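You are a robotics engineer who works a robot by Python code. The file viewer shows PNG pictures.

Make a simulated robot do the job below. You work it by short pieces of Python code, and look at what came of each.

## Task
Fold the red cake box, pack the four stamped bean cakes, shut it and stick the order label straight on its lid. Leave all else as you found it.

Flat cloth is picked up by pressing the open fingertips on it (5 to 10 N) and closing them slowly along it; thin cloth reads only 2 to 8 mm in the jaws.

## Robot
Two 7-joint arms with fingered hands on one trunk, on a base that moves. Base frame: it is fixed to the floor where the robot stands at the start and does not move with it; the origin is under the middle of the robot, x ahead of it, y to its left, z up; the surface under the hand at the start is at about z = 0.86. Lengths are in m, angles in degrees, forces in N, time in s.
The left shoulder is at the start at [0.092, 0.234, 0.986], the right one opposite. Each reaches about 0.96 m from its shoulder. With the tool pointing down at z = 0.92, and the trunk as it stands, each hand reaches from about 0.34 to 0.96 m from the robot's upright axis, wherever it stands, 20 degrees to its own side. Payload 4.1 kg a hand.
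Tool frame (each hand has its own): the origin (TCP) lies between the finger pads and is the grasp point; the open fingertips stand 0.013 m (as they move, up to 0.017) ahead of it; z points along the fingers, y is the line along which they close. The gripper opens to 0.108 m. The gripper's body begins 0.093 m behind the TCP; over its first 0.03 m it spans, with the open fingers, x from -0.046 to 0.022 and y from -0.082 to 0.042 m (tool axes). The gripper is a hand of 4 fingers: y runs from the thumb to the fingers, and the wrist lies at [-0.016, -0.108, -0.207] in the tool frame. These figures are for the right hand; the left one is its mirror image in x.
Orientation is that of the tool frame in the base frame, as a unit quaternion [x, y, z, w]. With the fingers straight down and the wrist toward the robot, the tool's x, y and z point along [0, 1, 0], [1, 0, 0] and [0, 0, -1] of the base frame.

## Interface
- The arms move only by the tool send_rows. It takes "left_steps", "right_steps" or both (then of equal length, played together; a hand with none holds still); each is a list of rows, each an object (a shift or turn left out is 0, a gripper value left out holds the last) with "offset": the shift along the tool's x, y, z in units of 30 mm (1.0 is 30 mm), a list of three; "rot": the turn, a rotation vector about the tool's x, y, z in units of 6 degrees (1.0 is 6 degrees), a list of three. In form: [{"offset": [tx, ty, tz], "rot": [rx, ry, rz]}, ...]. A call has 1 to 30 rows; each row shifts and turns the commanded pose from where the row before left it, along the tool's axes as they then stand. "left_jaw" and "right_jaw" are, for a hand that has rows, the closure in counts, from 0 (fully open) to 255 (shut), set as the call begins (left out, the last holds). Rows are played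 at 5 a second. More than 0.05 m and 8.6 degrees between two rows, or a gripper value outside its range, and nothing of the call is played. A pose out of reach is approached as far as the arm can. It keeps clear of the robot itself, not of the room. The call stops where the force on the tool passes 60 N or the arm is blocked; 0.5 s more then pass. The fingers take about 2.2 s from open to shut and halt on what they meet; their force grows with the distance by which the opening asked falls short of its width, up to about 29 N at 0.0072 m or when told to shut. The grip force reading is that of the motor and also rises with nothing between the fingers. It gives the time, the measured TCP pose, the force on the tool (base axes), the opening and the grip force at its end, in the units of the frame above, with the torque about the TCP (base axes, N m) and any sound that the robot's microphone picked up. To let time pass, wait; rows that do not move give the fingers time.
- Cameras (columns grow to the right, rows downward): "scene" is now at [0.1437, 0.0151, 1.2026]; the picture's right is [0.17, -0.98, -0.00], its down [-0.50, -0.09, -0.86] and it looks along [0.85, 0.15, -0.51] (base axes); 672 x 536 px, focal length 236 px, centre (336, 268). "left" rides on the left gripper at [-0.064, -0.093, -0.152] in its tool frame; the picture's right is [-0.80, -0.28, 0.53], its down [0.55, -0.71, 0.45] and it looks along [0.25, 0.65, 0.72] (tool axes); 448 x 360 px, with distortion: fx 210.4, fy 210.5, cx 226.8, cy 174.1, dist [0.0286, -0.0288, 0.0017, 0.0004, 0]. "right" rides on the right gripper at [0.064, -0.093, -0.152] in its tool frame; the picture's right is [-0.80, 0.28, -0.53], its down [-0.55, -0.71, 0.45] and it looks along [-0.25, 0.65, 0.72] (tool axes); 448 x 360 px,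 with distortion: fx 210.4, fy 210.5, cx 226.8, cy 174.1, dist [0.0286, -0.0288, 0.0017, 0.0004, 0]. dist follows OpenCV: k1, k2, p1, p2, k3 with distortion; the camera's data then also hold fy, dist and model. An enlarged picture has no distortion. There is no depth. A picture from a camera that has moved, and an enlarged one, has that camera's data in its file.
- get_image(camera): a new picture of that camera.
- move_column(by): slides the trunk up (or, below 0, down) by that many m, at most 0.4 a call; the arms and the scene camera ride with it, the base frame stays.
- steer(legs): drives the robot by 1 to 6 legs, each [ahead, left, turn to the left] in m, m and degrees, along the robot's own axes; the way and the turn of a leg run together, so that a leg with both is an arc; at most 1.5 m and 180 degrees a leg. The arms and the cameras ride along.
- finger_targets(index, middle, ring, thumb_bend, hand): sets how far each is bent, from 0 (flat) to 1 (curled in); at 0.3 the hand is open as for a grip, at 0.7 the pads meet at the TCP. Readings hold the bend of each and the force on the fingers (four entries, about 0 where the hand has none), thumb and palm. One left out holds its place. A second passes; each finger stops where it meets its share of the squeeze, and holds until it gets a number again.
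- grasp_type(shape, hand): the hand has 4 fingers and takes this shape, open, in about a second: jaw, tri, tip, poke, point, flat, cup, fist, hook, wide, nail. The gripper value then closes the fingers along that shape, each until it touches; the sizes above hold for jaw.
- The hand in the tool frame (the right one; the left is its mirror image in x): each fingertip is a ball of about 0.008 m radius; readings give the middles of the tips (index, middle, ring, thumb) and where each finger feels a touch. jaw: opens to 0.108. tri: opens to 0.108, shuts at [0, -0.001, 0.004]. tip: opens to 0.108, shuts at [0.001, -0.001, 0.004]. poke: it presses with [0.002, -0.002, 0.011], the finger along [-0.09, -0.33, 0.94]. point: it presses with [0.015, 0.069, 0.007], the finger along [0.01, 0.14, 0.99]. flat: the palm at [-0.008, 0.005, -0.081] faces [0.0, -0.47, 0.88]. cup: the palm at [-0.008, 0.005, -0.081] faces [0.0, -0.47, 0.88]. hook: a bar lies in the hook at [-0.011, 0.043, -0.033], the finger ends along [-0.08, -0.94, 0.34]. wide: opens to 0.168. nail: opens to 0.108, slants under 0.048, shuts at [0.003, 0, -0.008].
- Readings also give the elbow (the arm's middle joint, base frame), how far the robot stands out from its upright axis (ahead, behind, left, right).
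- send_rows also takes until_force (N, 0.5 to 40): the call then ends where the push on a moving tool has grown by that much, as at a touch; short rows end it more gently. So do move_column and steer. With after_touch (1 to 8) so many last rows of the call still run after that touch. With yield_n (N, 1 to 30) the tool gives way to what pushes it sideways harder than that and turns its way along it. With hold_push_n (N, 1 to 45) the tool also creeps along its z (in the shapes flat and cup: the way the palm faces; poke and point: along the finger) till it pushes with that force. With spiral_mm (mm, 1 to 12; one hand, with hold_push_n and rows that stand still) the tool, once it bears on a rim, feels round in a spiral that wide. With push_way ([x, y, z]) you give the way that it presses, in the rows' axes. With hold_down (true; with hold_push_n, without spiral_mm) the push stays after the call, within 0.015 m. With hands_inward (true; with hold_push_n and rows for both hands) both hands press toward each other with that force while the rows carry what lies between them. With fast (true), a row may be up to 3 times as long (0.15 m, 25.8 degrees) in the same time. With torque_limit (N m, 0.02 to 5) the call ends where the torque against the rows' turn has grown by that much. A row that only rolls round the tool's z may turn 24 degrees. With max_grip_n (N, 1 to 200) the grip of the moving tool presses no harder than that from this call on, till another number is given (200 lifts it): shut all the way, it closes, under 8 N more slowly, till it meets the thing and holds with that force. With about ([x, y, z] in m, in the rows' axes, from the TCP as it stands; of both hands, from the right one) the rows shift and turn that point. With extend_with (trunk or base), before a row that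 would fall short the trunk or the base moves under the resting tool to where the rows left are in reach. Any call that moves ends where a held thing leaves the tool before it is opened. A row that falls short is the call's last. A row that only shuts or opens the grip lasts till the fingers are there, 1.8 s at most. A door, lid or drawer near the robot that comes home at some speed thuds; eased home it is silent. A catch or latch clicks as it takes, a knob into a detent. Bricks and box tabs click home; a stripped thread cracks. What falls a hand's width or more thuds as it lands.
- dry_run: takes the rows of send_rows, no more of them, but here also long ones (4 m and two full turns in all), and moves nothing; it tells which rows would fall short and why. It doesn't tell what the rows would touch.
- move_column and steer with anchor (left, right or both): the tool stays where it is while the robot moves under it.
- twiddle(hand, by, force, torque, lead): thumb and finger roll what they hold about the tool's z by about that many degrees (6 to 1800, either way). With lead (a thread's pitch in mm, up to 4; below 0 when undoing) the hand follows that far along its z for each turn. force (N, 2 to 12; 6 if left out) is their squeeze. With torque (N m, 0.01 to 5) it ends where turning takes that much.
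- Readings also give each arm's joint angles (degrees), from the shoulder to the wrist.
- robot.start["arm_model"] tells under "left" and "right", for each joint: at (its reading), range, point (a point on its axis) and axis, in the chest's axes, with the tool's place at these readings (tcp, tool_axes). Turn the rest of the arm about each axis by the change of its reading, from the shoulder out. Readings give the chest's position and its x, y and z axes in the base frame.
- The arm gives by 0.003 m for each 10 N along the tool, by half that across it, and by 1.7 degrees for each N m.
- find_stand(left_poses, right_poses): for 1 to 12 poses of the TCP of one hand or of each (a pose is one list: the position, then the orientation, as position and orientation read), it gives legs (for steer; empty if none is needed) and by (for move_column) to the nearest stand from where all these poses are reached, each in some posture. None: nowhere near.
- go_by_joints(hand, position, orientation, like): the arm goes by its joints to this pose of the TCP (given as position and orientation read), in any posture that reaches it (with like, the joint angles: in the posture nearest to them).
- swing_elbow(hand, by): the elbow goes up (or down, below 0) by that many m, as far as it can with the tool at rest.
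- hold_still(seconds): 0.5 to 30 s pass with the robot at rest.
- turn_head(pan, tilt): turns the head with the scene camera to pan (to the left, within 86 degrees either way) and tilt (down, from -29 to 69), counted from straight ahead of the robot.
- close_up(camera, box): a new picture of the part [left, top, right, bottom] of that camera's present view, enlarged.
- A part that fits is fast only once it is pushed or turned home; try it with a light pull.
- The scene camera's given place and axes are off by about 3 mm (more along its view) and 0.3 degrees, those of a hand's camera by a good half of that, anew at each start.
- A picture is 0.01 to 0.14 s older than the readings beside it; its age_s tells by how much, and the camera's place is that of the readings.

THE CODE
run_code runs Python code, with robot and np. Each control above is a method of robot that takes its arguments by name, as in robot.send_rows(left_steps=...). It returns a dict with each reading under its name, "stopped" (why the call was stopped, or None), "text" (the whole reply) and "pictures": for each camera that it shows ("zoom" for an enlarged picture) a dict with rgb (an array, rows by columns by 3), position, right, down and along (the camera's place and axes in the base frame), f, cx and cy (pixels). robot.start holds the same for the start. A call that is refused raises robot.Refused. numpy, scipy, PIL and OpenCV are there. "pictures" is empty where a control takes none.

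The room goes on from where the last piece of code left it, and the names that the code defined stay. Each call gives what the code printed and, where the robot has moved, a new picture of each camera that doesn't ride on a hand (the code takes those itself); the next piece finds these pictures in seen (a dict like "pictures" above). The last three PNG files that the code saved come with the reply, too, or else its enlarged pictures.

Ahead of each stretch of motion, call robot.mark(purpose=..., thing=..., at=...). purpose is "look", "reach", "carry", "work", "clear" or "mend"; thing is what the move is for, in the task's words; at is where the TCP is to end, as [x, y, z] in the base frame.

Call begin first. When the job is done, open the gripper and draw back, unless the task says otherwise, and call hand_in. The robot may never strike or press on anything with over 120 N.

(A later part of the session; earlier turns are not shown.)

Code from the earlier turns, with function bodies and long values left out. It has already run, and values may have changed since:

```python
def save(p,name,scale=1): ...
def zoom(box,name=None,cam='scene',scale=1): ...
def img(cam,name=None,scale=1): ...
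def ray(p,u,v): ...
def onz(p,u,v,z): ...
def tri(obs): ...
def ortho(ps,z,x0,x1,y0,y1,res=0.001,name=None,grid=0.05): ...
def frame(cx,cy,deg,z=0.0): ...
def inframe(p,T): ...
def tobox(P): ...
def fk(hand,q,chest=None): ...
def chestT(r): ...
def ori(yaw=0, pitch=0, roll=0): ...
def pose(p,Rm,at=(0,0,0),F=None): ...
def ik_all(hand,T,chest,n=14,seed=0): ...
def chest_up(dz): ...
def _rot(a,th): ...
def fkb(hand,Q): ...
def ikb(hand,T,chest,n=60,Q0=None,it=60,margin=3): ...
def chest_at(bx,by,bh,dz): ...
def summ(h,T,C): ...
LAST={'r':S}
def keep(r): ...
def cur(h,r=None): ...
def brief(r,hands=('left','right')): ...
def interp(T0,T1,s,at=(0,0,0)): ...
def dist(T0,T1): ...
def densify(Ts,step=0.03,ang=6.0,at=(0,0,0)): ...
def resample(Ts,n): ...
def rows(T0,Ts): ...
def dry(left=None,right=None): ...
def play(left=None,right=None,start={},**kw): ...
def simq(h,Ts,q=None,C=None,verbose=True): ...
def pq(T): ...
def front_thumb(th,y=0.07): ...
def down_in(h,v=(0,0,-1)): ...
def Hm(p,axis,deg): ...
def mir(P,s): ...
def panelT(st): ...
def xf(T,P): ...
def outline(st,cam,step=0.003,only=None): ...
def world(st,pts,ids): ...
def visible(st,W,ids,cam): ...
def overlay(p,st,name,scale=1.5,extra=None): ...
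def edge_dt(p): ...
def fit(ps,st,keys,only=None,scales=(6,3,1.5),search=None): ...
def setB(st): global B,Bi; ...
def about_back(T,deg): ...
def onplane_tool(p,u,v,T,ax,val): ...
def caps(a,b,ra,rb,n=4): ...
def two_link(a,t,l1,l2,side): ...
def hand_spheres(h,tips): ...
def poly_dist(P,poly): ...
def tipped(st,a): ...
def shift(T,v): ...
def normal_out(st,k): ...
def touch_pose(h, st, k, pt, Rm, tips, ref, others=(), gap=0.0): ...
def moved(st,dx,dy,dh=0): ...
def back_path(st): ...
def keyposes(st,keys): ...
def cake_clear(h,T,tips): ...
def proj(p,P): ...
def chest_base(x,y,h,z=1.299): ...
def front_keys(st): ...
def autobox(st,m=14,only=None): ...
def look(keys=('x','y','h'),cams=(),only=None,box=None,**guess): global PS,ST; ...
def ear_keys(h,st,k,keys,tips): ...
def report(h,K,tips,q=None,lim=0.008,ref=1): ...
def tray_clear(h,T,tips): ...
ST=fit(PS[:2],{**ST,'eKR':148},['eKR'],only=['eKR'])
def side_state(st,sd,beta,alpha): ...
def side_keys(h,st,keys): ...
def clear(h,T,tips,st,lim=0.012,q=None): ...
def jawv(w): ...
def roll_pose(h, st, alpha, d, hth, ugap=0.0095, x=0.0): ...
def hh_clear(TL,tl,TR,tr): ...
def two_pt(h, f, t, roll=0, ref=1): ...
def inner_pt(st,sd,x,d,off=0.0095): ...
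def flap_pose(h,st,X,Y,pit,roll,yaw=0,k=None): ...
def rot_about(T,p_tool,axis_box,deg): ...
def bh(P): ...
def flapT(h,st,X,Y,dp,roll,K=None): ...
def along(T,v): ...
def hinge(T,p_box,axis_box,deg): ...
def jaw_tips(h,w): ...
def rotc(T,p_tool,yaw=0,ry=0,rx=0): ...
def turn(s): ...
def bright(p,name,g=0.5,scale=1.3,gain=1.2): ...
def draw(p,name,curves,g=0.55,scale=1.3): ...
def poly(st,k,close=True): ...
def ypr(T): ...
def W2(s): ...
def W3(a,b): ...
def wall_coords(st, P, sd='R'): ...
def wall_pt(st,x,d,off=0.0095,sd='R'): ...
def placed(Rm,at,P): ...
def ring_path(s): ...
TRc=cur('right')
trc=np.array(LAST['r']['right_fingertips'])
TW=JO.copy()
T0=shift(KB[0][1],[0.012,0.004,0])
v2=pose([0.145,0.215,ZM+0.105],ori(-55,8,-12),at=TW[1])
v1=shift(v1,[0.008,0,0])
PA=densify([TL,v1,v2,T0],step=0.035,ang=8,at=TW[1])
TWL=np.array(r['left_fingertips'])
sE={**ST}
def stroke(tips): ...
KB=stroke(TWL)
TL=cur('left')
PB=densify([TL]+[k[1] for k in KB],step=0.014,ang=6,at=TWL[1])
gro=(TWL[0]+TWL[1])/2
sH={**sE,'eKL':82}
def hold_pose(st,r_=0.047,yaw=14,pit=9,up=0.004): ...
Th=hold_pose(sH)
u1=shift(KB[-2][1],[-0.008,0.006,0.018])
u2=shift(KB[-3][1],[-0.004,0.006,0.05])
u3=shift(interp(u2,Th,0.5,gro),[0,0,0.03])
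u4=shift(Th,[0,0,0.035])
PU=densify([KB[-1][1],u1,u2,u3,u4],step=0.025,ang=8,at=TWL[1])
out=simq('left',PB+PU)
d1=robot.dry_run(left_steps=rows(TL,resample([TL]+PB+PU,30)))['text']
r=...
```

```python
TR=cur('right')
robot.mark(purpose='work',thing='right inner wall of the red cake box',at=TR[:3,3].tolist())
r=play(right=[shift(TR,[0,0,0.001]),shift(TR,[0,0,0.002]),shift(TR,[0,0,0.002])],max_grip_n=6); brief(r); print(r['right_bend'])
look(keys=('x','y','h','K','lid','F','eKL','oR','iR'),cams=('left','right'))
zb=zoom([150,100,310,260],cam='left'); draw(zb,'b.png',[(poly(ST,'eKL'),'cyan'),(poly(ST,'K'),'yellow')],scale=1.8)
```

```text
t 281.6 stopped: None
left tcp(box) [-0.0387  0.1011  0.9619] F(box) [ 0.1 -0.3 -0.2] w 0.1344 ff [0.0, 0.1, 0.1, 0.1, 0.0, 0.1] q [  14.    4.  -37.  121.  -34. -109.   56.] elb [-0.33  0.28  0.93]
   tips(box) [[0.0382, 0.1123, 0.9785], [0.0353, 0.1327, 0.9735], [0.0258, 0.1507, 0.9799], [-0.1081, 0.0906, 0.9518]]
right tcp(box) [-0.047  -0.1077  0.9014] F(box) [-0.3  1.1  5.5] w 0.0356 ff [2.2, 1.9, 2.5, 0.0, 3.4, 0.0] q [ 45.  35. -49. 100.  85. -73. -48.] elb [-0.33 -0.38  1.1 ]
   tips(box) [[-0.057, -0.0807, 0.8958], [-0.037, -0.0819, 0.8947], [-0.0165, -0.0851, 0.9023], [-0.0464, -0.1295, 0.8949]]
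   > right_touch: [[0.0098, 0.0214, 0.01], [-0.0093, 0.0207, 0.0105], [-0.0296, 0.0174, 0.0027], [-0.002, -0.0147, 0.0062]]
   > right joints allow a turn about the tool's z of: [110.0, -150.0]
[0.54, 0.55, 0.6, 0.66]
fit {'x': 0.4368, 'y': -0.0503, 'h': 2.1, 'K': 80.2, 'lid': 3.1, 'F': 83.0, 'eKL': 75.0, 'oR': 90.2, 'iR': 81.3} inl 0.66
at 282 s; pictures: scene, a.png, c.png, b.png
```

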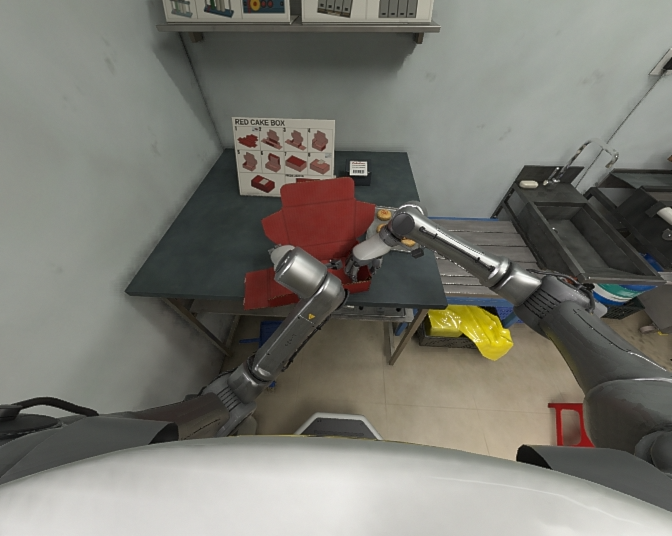

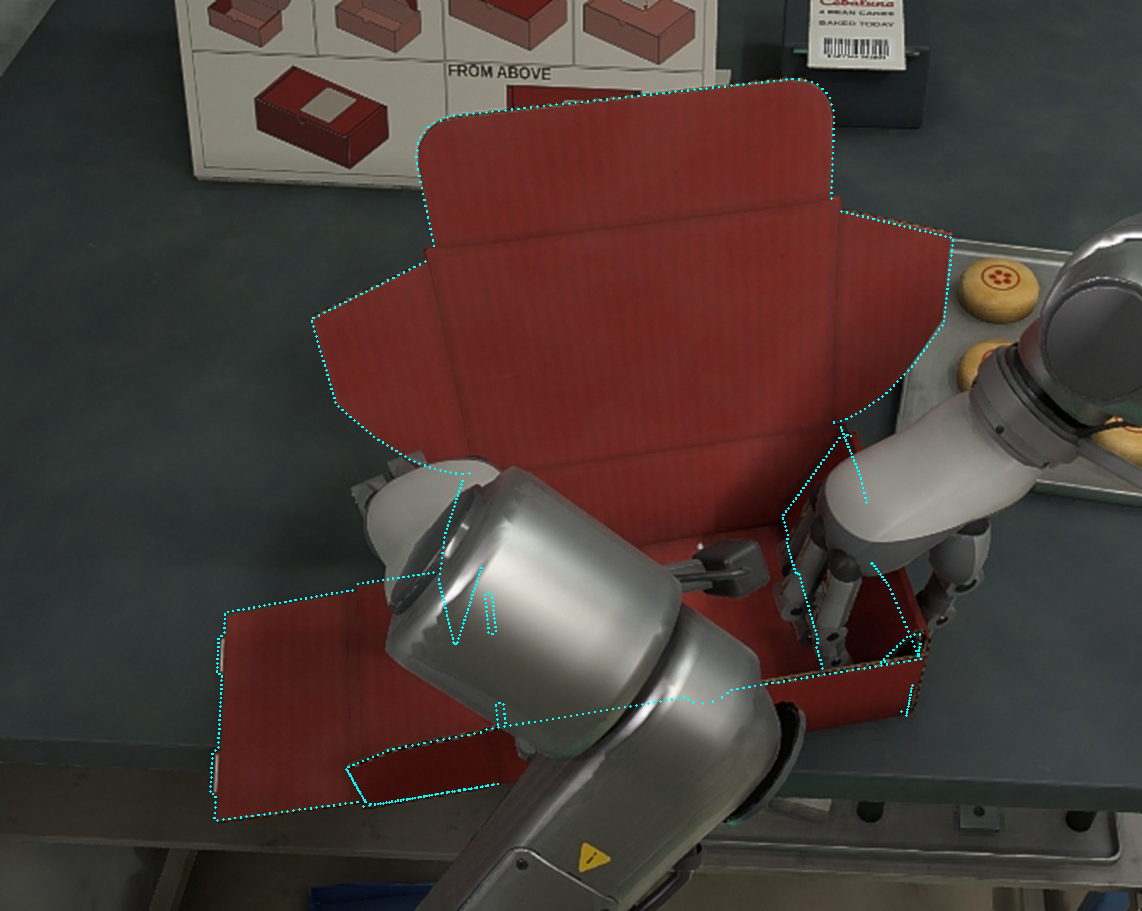

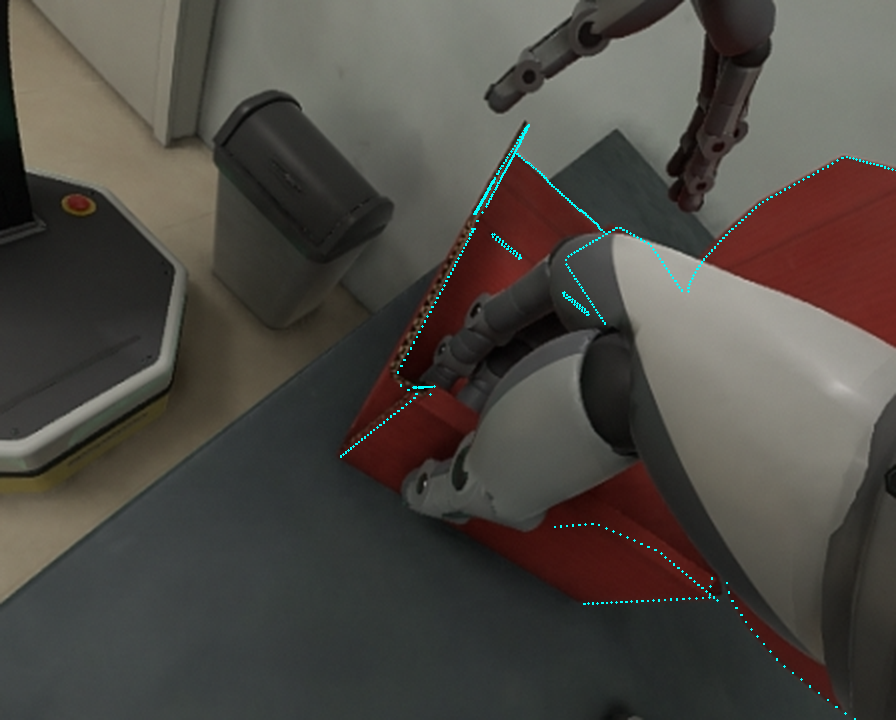

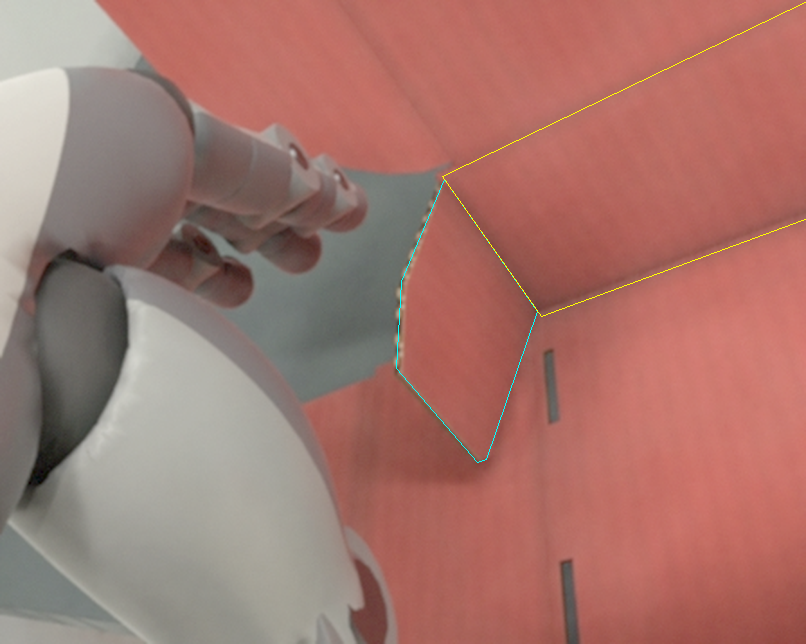

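```python
TL=cur('left'); TWL=np.array(LAST['r']['left_fingertips']); gro=TWL[0]*0.45+TWL[1]*0.55
def hold_pose(st,r_=0.046,yaw=14,pit=10,roll=5,up=0.004):
    p=xf(panelT(st)['eKL'],[0.1458,0.1155+r_,0]); return placed(ori(yaw,pit,roll),gro,p+[0,0,up])
Th=hold_pose(ST); print(bh(xf(Th,TWL)),clear('left',Th,TWL,ST,0.01))
PL=[interp(TL,shift(Th,[0,0,0.022]),0.5,gro),shift(Th,[0,0,0.022]),shift(Th,[0,0,0.012])]
PL2=[shift(Th,[0,0,z]) for z in(0.008,0.004,0,-0.004,-0.008,-0.012)]
simq('left',PL+PL2)
robot.mark(purpose='reach',thing='back left ear and front wall of the red cake box',at=Th[:3,3].tolist())
r=play(left=PL+PL2,until_force=3.5); brief(r)
look(keys=('x','y','h','K','lid','F','eKL','oR','iR'),cams=('left','right'))
print(bh(xf(cur('left'),np.array(r['left_fingertips']))))
```

```text
[[ 0.0461  0.116   0.0811]
 [ 0.0439  0.1368  0.0779]
 [ 0.0351  0.1545  0.086 ]
 [-0.1011  0.1018  0.0543]] [(0, 'eKL', 'middle tip'), (3, 'eKL', 'index tip'), (3, 'eKL', 'middle'), (6, 'F', 'thumb'), (8, 'F', 'thumb tip'), (9, 'eKL', 'index')]
    [  14.    6.  -38.  119.  -33. -108.   55.] [-0.34  0.29  0.94]
    [  14.    7.  -38.  117.  -33. -107.   54.] [-0.33  0.29  0.94]
    [  14.    7.  -38.  116.  -33. -105.   55.] [-0.34  0.3   0.94]
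    [  13.    7.  -38.  116.  -33. -105.   55.] [-0.34  0.3   0.94]
    [  13.    7.  -39.  116.  -33. -104.   56.] [-0.34  0.3   0.94]
    [  13.    7.  -39.  115.  -33. -104.   56.] [-0.34  0.3   0.93]
    [  12.    7.  -39.  115.  -33. -103.   56.] [-0.35  0.3   0.93]
    [  12.    8.  -39.  114.  -33. -102.   57.] [-0.35  0.3   0.93]
    [  12.    8.  -39.  114.  -33. -102.   57.] [-0.35  0.3   0.93]
    [  12.    8.  -39.  114.  -33. -102.   57.] [-0.35  0.3   0.93]
t 284.3 stopped: stopped in row 8 (left hand): the force on the tool changed by as much as was asked; the commanded pose now lies on the row's line, as far along as the tool got
left tcp(box) [-0.0307  0.1086  0.9255] F(box) [-0.6  0.1  0.2] w 0.1297 ff [0.0, 0.1, 0.0, 0.1, 0.2, 0.0] q [  12.    7.  -38.  116.  -33. -104.   55.] elb [-0.35  0.29  0.93]
   tips(box) [[0.0468, 0.1155, 0.9418], [0.0447, 0.1364, 0.9386], [0.0359, 0.1541, 0.9467], [-0.095, 0.1022, 0.9145]]
right tcp(box) [-0.0468 -0.1056  0.9011] F(box) [0.2 0.2 0.2] w 0.0356 ff [1.7, 1.6, 1.4, 0.0, 3.8, 0.0] q [ 45.  35. -48. 100.  85. -73. -48.] elb [-0.33 -0.39  1.1 ]
   tips(box) [[-0.057, -0.0786, 0.8947], [-0.0372, -0.0797, 0.8946], [-0.0165, -0.0833, 0.9018], [-0.0453, -0.1271, 0.8947]]
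   > right_touch: [[0.0112, 0.0217, 0.0095], [-0.0084, 0.021, 0.0101], [-0.0292, 0.0159, 0.003], [-0.0019, -0.0149, 0.0051]]
   > left joints allow a turn about the tool's z of: [340.0, -30.0]
   > stopped in row 8 (left hand): the force on the tool changed by as much as was asked; the commanded pose now lies on the row's line, as far along as the tool got
fit {'x': 0.4386, 'y': -0.0518, 'h': 1.1, 'K': 79.6, 'lid': 3.5, 'F': 84.3, 'eKL': 76.4, 'oR': 89.2, 'iR': 81.1} inl 0.67
[[ 0.043   0.1179  0.0813]
 [ 0.0404  0.1387  0.0781]
 [ 0.0314  0.1562  0.0862]
 [-0.0986  0.102   0.054 ]]
at 284 s; pictures: scene, a.png, b.png, c.png
```

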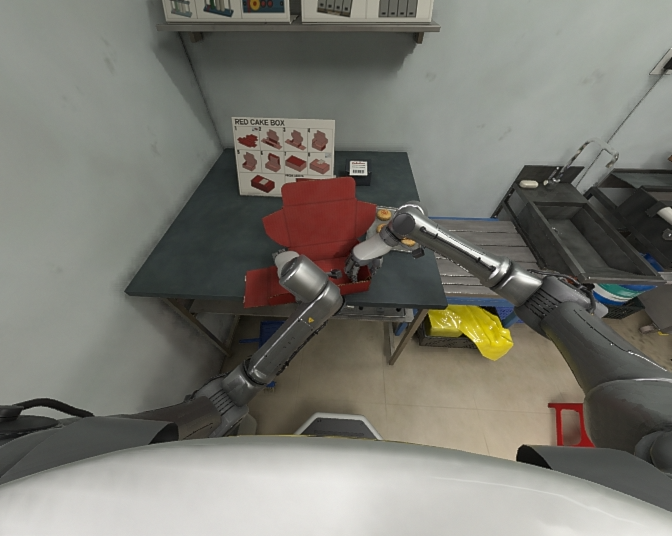

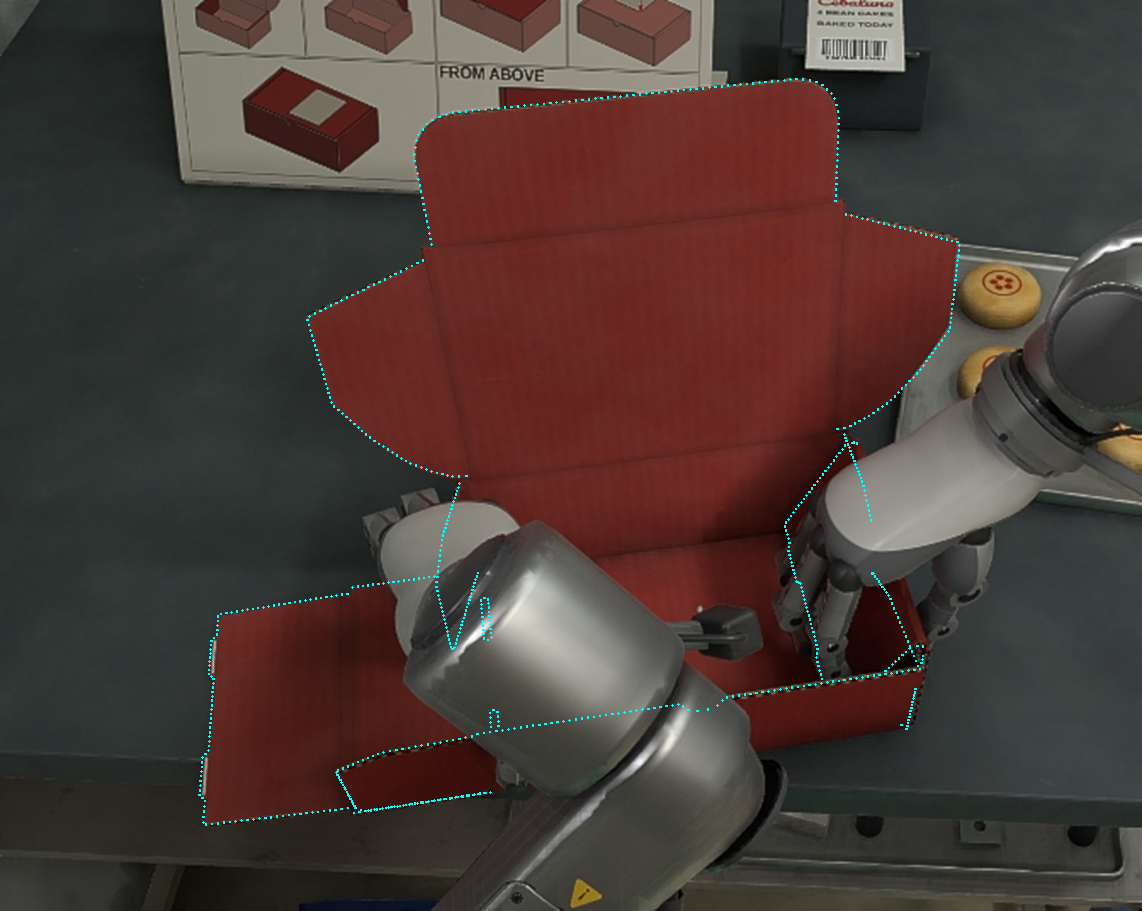

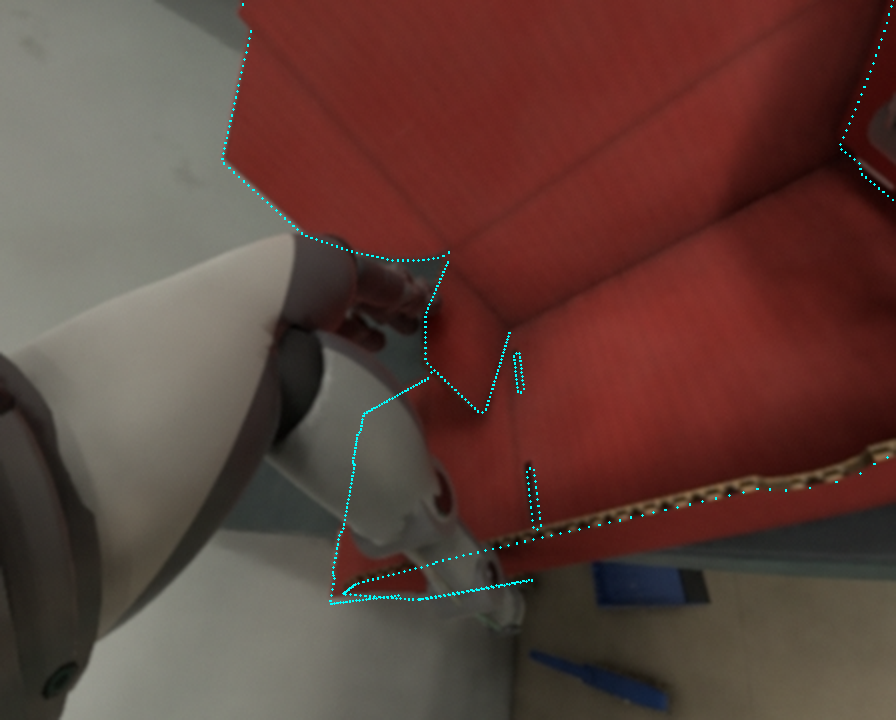

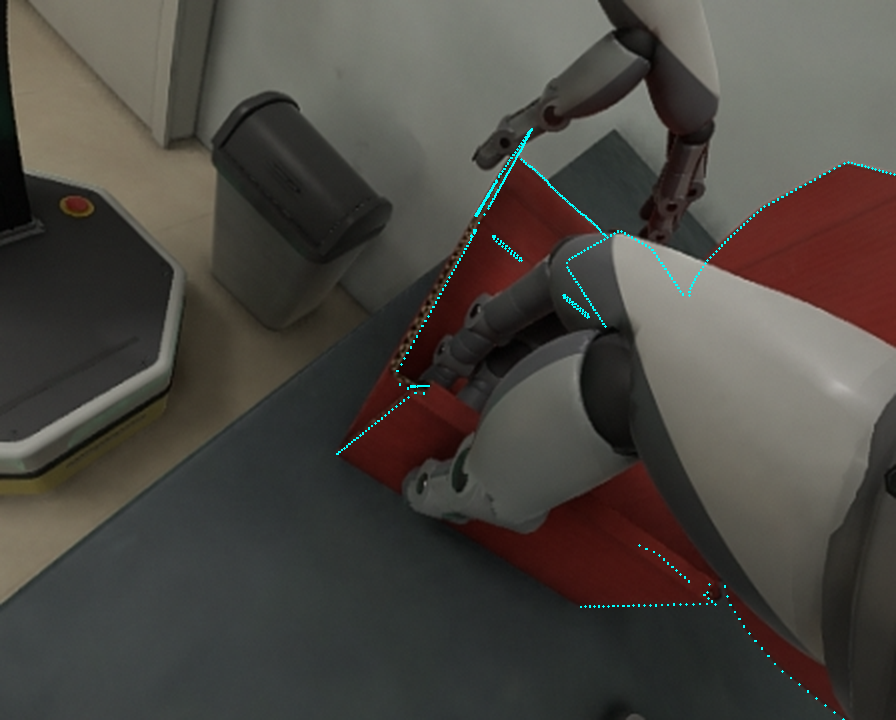

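```python
TL=cur('left')
PL=[shift(TL,v) for v in([-0.001,-0.001,-0.003],[-0.002,-0.002,-0.005],[-0.003,-0.002,-0.006],[-0.005,-0.0025,-0.007],[-0.0075,-0.003,-0.008],[-0.010,-0.003,-0.009],[-0.0125,-0.0035,-0.010],[-0.014,-0.004,-0.011],[-0.014,-0.004,-0.011],[-0.014,-0.004,-0.011])]
robot.mark(purpose='work',thing='back wall and front wall of the red cake box',at=PL[-1][:3,3].tolist())
r=play(left=PL,hold_push_n=5,push_way=down_in('left')); brief(r)
look(keys=('x','y','h','K','lid','F','eKL','oR','iR'),cams=('left','right'),K=86)
print(bh(xf(cur('left'),np.array(r['left_fingertips']))))
```

```text
t 286.8 stopped: None
left tcp(box) [-0.0485  0.1053  0.9012] F(box) [ 0.3 -0.4 -0.2] w 0.1286 ff [0.0, 0.0, 0.1, 0.0, 0.0, 0.1] q [   9.    7.  -40.  115.  -35. -101.   57.] elb [-0.37  0.3   0.93]
   tips(box) [[0.0289, 0.1137, 0.9176], [0.0258, 0.1347, 0.9165], [0.0172, 0.152, 0.9224], [-0.1115, 0.0977, 0.8898]]
right tcp(box) [-0.0465 -0.1044  0.9011] F(box) [-0.3 -0.4  2.4] w 0.0348 ff [2.0, 1.8, 1.7, 0.1, 5.3, 0.0] q [ 45.  35. -48. 100.  85. -73. -48.] elb [-0.32 -0.39  1.1 ]
   tips(box) [[-0.0583, -0.0791, 0.8949], [-0.0375, -0.0782, 0.8945], [-0.0175, -0.0827, 0.9013], [-0.044, -0.1257, 0.8946]]
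   > left_mean force: [0.11, -0.09, 0.35]
   > right_mean force: [-0.41, 0.17, 2.99]
   > right_touch: [[0.0113, 0.0207, 0.0086], [-0.0091, 0.0198, 0.0102], [-0.0302, 0.0146, 0.0028], [-0.0024, -0.0161, 0.0052]]
   > left joints allow a turn about the tool's z of: [340.0, -30.0]
fit {'x': 0.439, 'y': -0.0523, 'h': 1.0, 'K': 79.6, 'lid': 3.6, 'F': 84.1, 'eKL': 82.5, 'oR': 87.4, 'iR': 81.5} inl 0.68
[[ 0.0283  0.1143  0.0571]
 [ 0.0253  0.1353  0.056 ]
 [ 0.0166  0.1526  0.0619]
 [-0.112   0.0981  0.0293]]
at 287 s; pictures: scene, a.png, b.png, c.png
```

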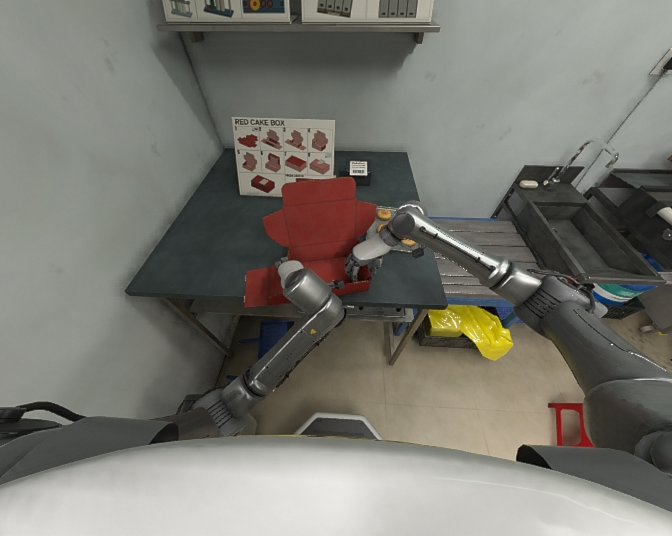

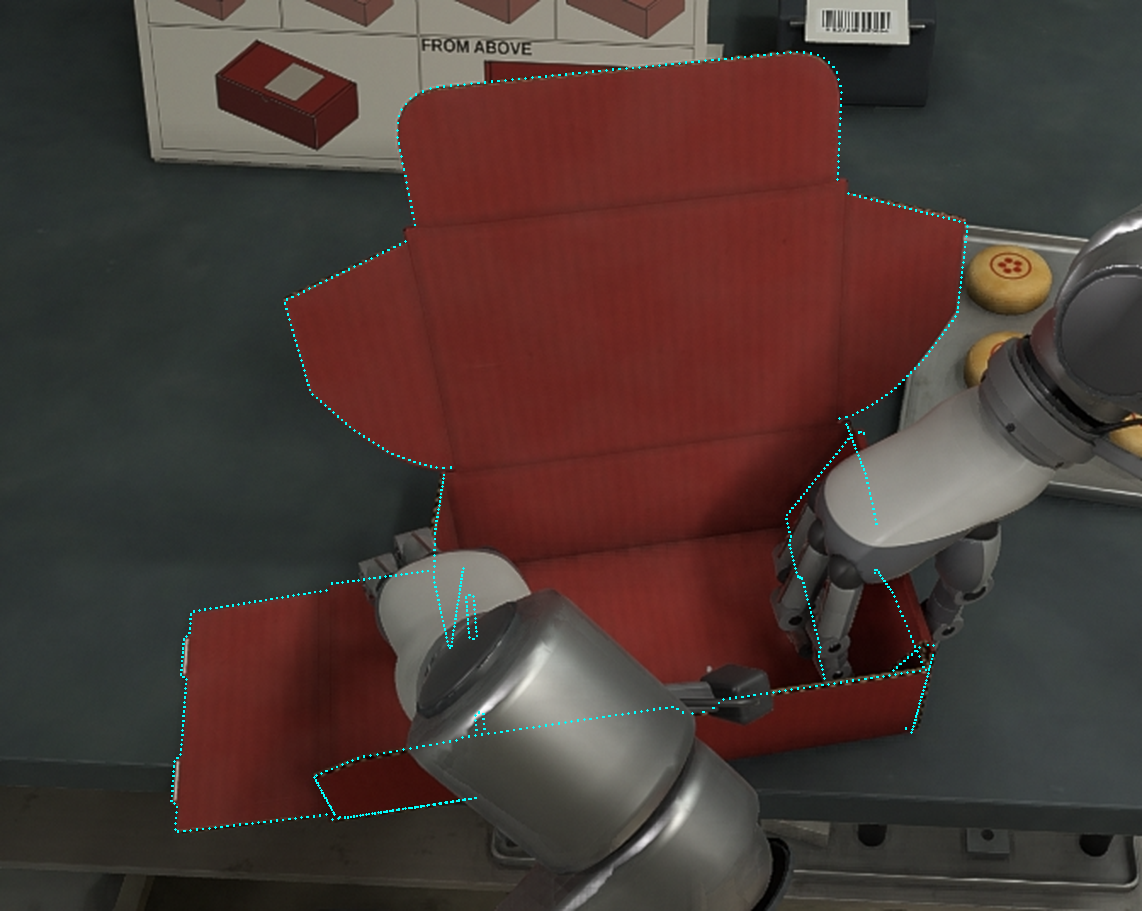

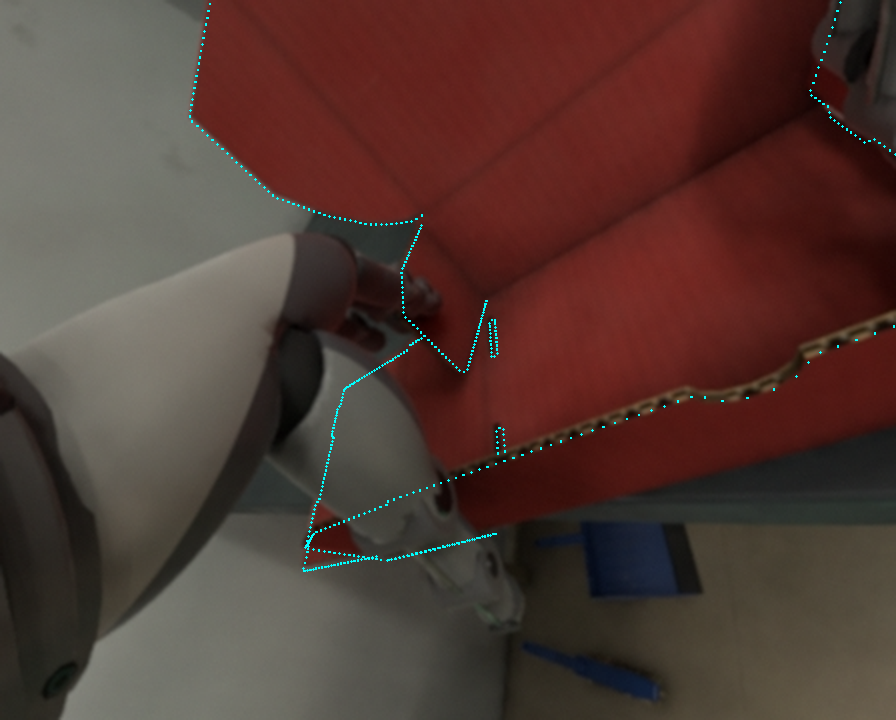

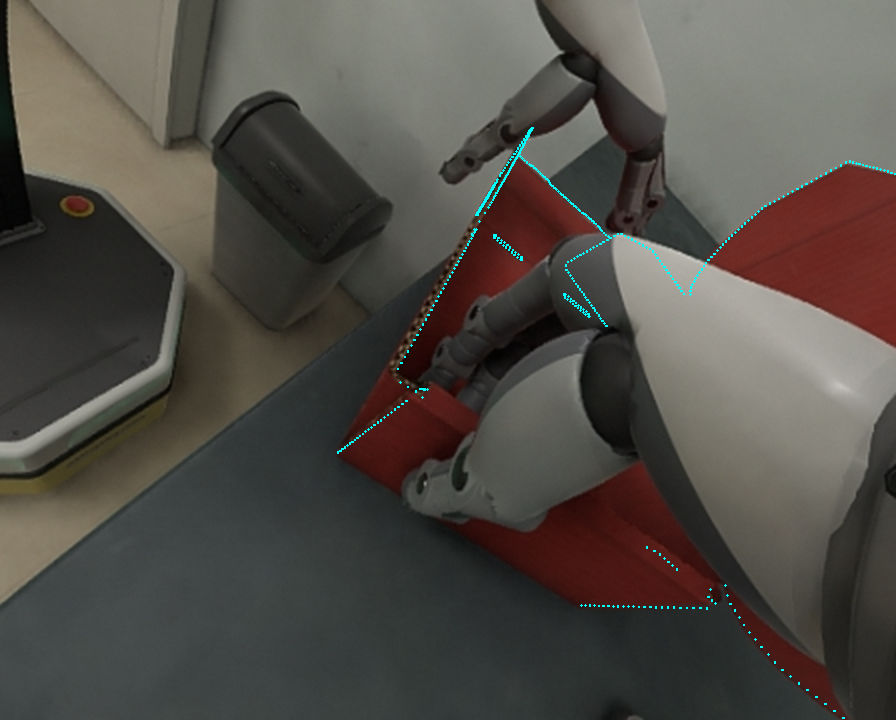

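```python
TL=cur('left'); TWL=np.array(LAST['r']['left_fingertips']); gro=(TWL[0]+TWL[1])/2; print(ypr(TL))
def tw_(s,yaw=14,rx=-14):
    return shift(rot_about(rot_about(TL,gro,[0,0,1],yaw*s),gro,[1,0,0],rx*s),[0.006*s,-0.002*s,-0.002*s])
PL=[tw_(s) for s in(0.25,0.5,0.75,1)]
simq('left',PL); print(bh(xf(PL[-1],TWL)),clear('left',PL[-1],TWL,ST,0.006))
r=play(left=PL); brief(r)
look(keys=('x','y','h','K','lid','F','eKL','oR','iR'),cams=('left','right'))
print(bh(xf(cur('left'),np.array(r['left_fingertips']))))
```

```text
[15.1  9.8  4.9]
    [  10.    5.  -38.  113.  -35. -101.   60.] [-0.37  0.28  0.93]
    [  10.    3.  -37.  113.  -35. -101.   63.] [-0.38  0.27  0.93]
    [  10.    1.  -35.  112.  -34. -102.   66.] [-0.38  0.26  0.93]
    [  11.   -1.  -33.  112.  -34. -102.   68.] [-0.38  0.25  0.93]
    [  11.   -1.  -33.  112.  -34. -102.   68.] [-0.38  0.25  0.93]
[[ 0.0368  0.1134  0.0574]
 [ 0.0288  0.1322  0.0516]
 [ 0.0161  0.1478  0.0538]
 [-0.0955  0.0584  0.0425]] [(-3, 'eKL', 'middle'), (-1, 'eKL', 'index tip'), (0, 'eKL', 'middle tip'), (1, 'eKL', 'index'), (2, 'F', 'thumb'), (5, 'F', 'thumb tip')]
t 288.2 stopped: None
left tcp(box) [-0.0352  0.083   0.91  ] F(box) [-1.4  0.7 -0.6] w 0.1281 ff [1.6, 1.4, 0.0, 0.1, 2.5, 0.0] q [  10.   -2.  -32.  112.  -34. -102.   68.] elb [-0.38  0.25  0.93]
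   tips(box) [[0.0348, 0.1124, 0.918], [0.0307, 0.1308, 0.9116], [0.0173, 0.1474, 0.9154], [-0.0959, 0.0572, 0.906]]
right tcp(box) [-0.0464 -0.1038  0.9009] F(box) [0.9 0.3 2.6] w 0.0348 ff [2.4, 1.5, 1.3, 0.0, 5.4, 0.1] q [ 45.  35. -48. 100.  85. -73. -48.] elb [-0.32 -0.39  1.1 ]
   tips(box) [[-0.058, -0.0785, 0.8946], [-0.0371, -0.0783, 0.8948], [-0.0175, -0.0834, 0.9024], [-0.0439, -0.1254, 0.8958]]
   > left_touch: [[-0.0057, 0.084, 0.0008], [0.0045, 0.0772, 0.0], -, [-0.0001, -0.0474, -0.0277]]
   > right_touch: [[0.0109, 0.021, 0.0101], [-0.0086, 0.0196, 0.0095], [-0.0307, 0.0145, 0.0028], [-0.002, -0.0161, 0.0054]]
   > left joints allow a turn about the tool's z of: [360.0, -10.0]
fit {'x': 0.4436, 'y': -0.0535, 'h': -1.2, 'K': 80.9, 'lid': 3.5, 'F': 85.7, 'eKL': 83.6, 'oR': 88.7, 'iR': 80.4} inl 0.62
[[ 0.0258  0.1148  0.0575]
 [ 0.0211  0.133   0.0511]
 [ 0.007   0.1491  0.0549]
 [-0.1026  0.0546  0.0455]]
at 288 s; pictures: scene, a.png, b.png, c.png
```

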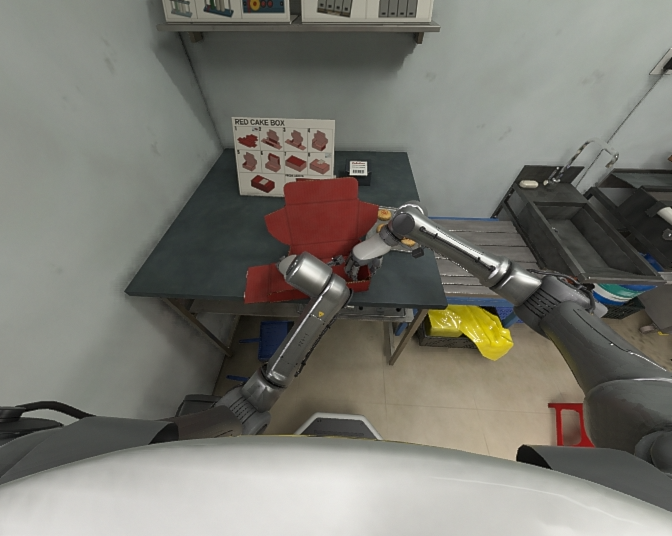

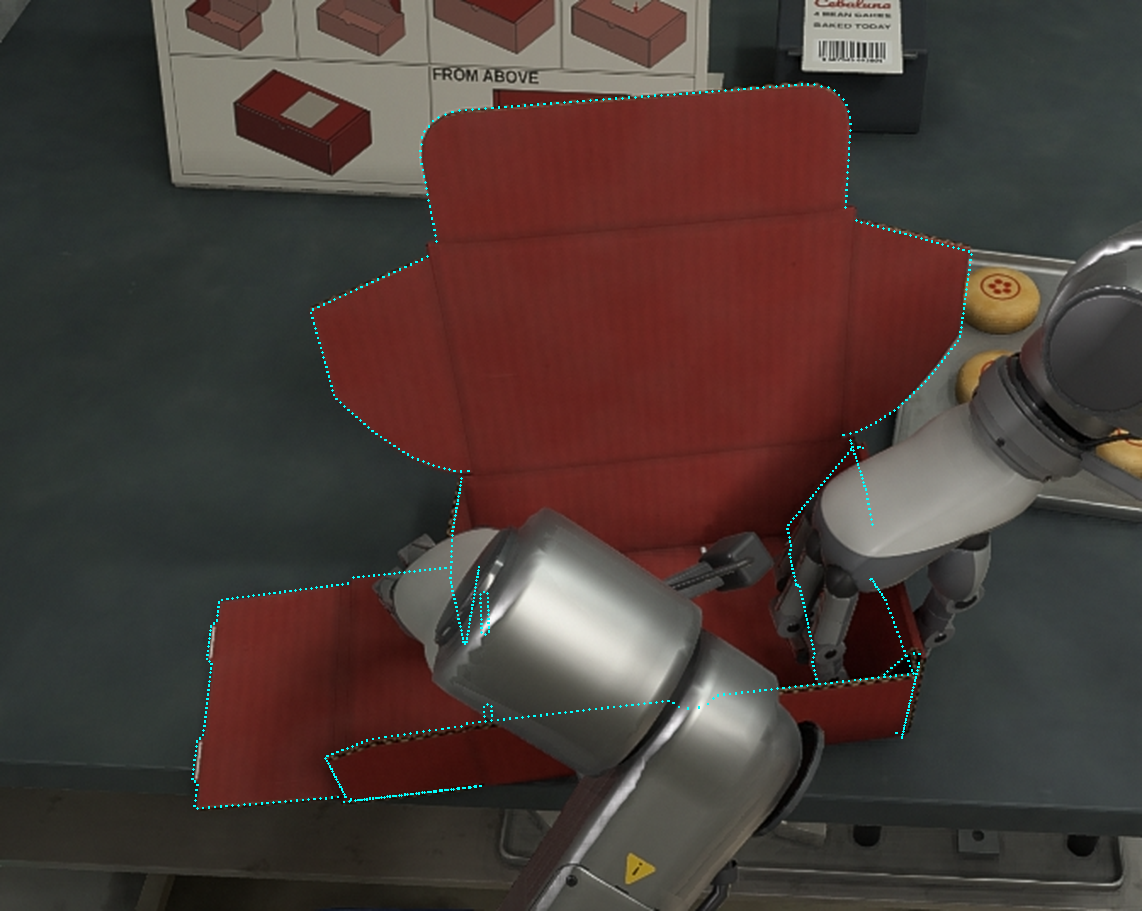

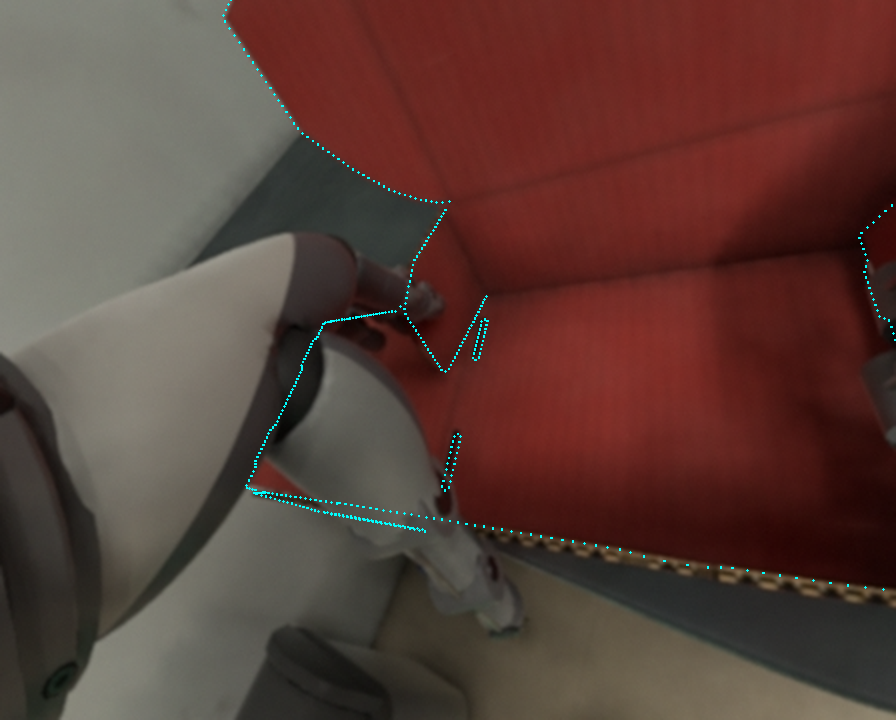

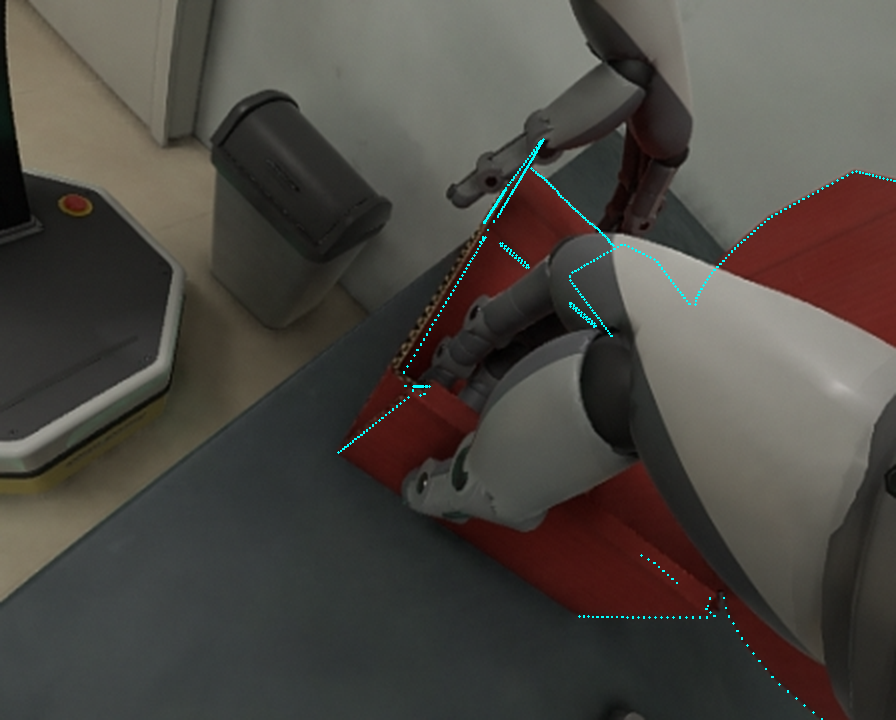

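```python
r=keep(robot.finger_targets(index=0.46,middle=0.46,ring=0.46,hand='right')); brief(r); print(r['right_bend'])
look(keys=('x','y','h','K','lid','F','eKL','oR','iR'),cams=('left','right'),F=82.5,sR=65,iR=75)
print(bh(xf(cur('left'),np.array(r['left_fingertips']))))
```

```text
t 290.2 stopped: None
left tcp(box) [-0.0427  0.0829  0.9096] F(box) [-0.3  0.7  0.1] w 0.1217 ff [0.0, 0.2, 0.0, 0.1, 0.3, 0.1] q [  10.   -2.  -32.  112.  -34. -102.   68.] elb [-0.39  0.23  0.93]
   tips(box) [[0.0222, 0.1119, 0.9146], [0.0211, 0.1335, 0.9114], [0.007, 0.1495, 0.9154], [-0.1008, 0.0551, 0.9044]]
right tcp(box) [-0.0472 -0.1049  0.9018] F(box) [ 0.6 -0.6  0.4] w 0.0403 ff [0.7, 0.1, 0.1, 0.1, 0.7, 0.1] q [ 45.  35. -48. 100.  85. -73. -48.] elb [-0.31 -0.41  1.1 ]
   tips(box) [[-0.0608, -0.0691, 0.8953], [-0.0405, -0.0684, 0.8943], [-0.0203, -0.0733, 0.9016], [-0.0444, -0.1216, 0.8962]]
   > left_mean force: [-0.49, 0.8, 0.08]
   > right_mean force: [0.5, -0.79, 0.97]
   > right_touch: [[0.0112, 0.0316, 0.0107], -, -, [-0.0011, -0.0096, 0.0049]]
[0.46, 0.47, 0.54, 0.67]
fit {'x': 0.4444, 'y': -0.0509, 'h': -2.4, 'K': 78.9, 'lid': 4.0, 'F': 85.7, 'eKL': 86.6, 'oR': 87.0, 'iR': 79.9} inl 0.64
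[[ 0.019   0.1097  0.0541]
 [ 0.0175  0.1313  0.0509]
 [ 0.003   0.147   0.0549]
 [-0.1027  0.0503  0.0439]]
at 290 s; pictures: scene, a.png, b.png, c.png
```

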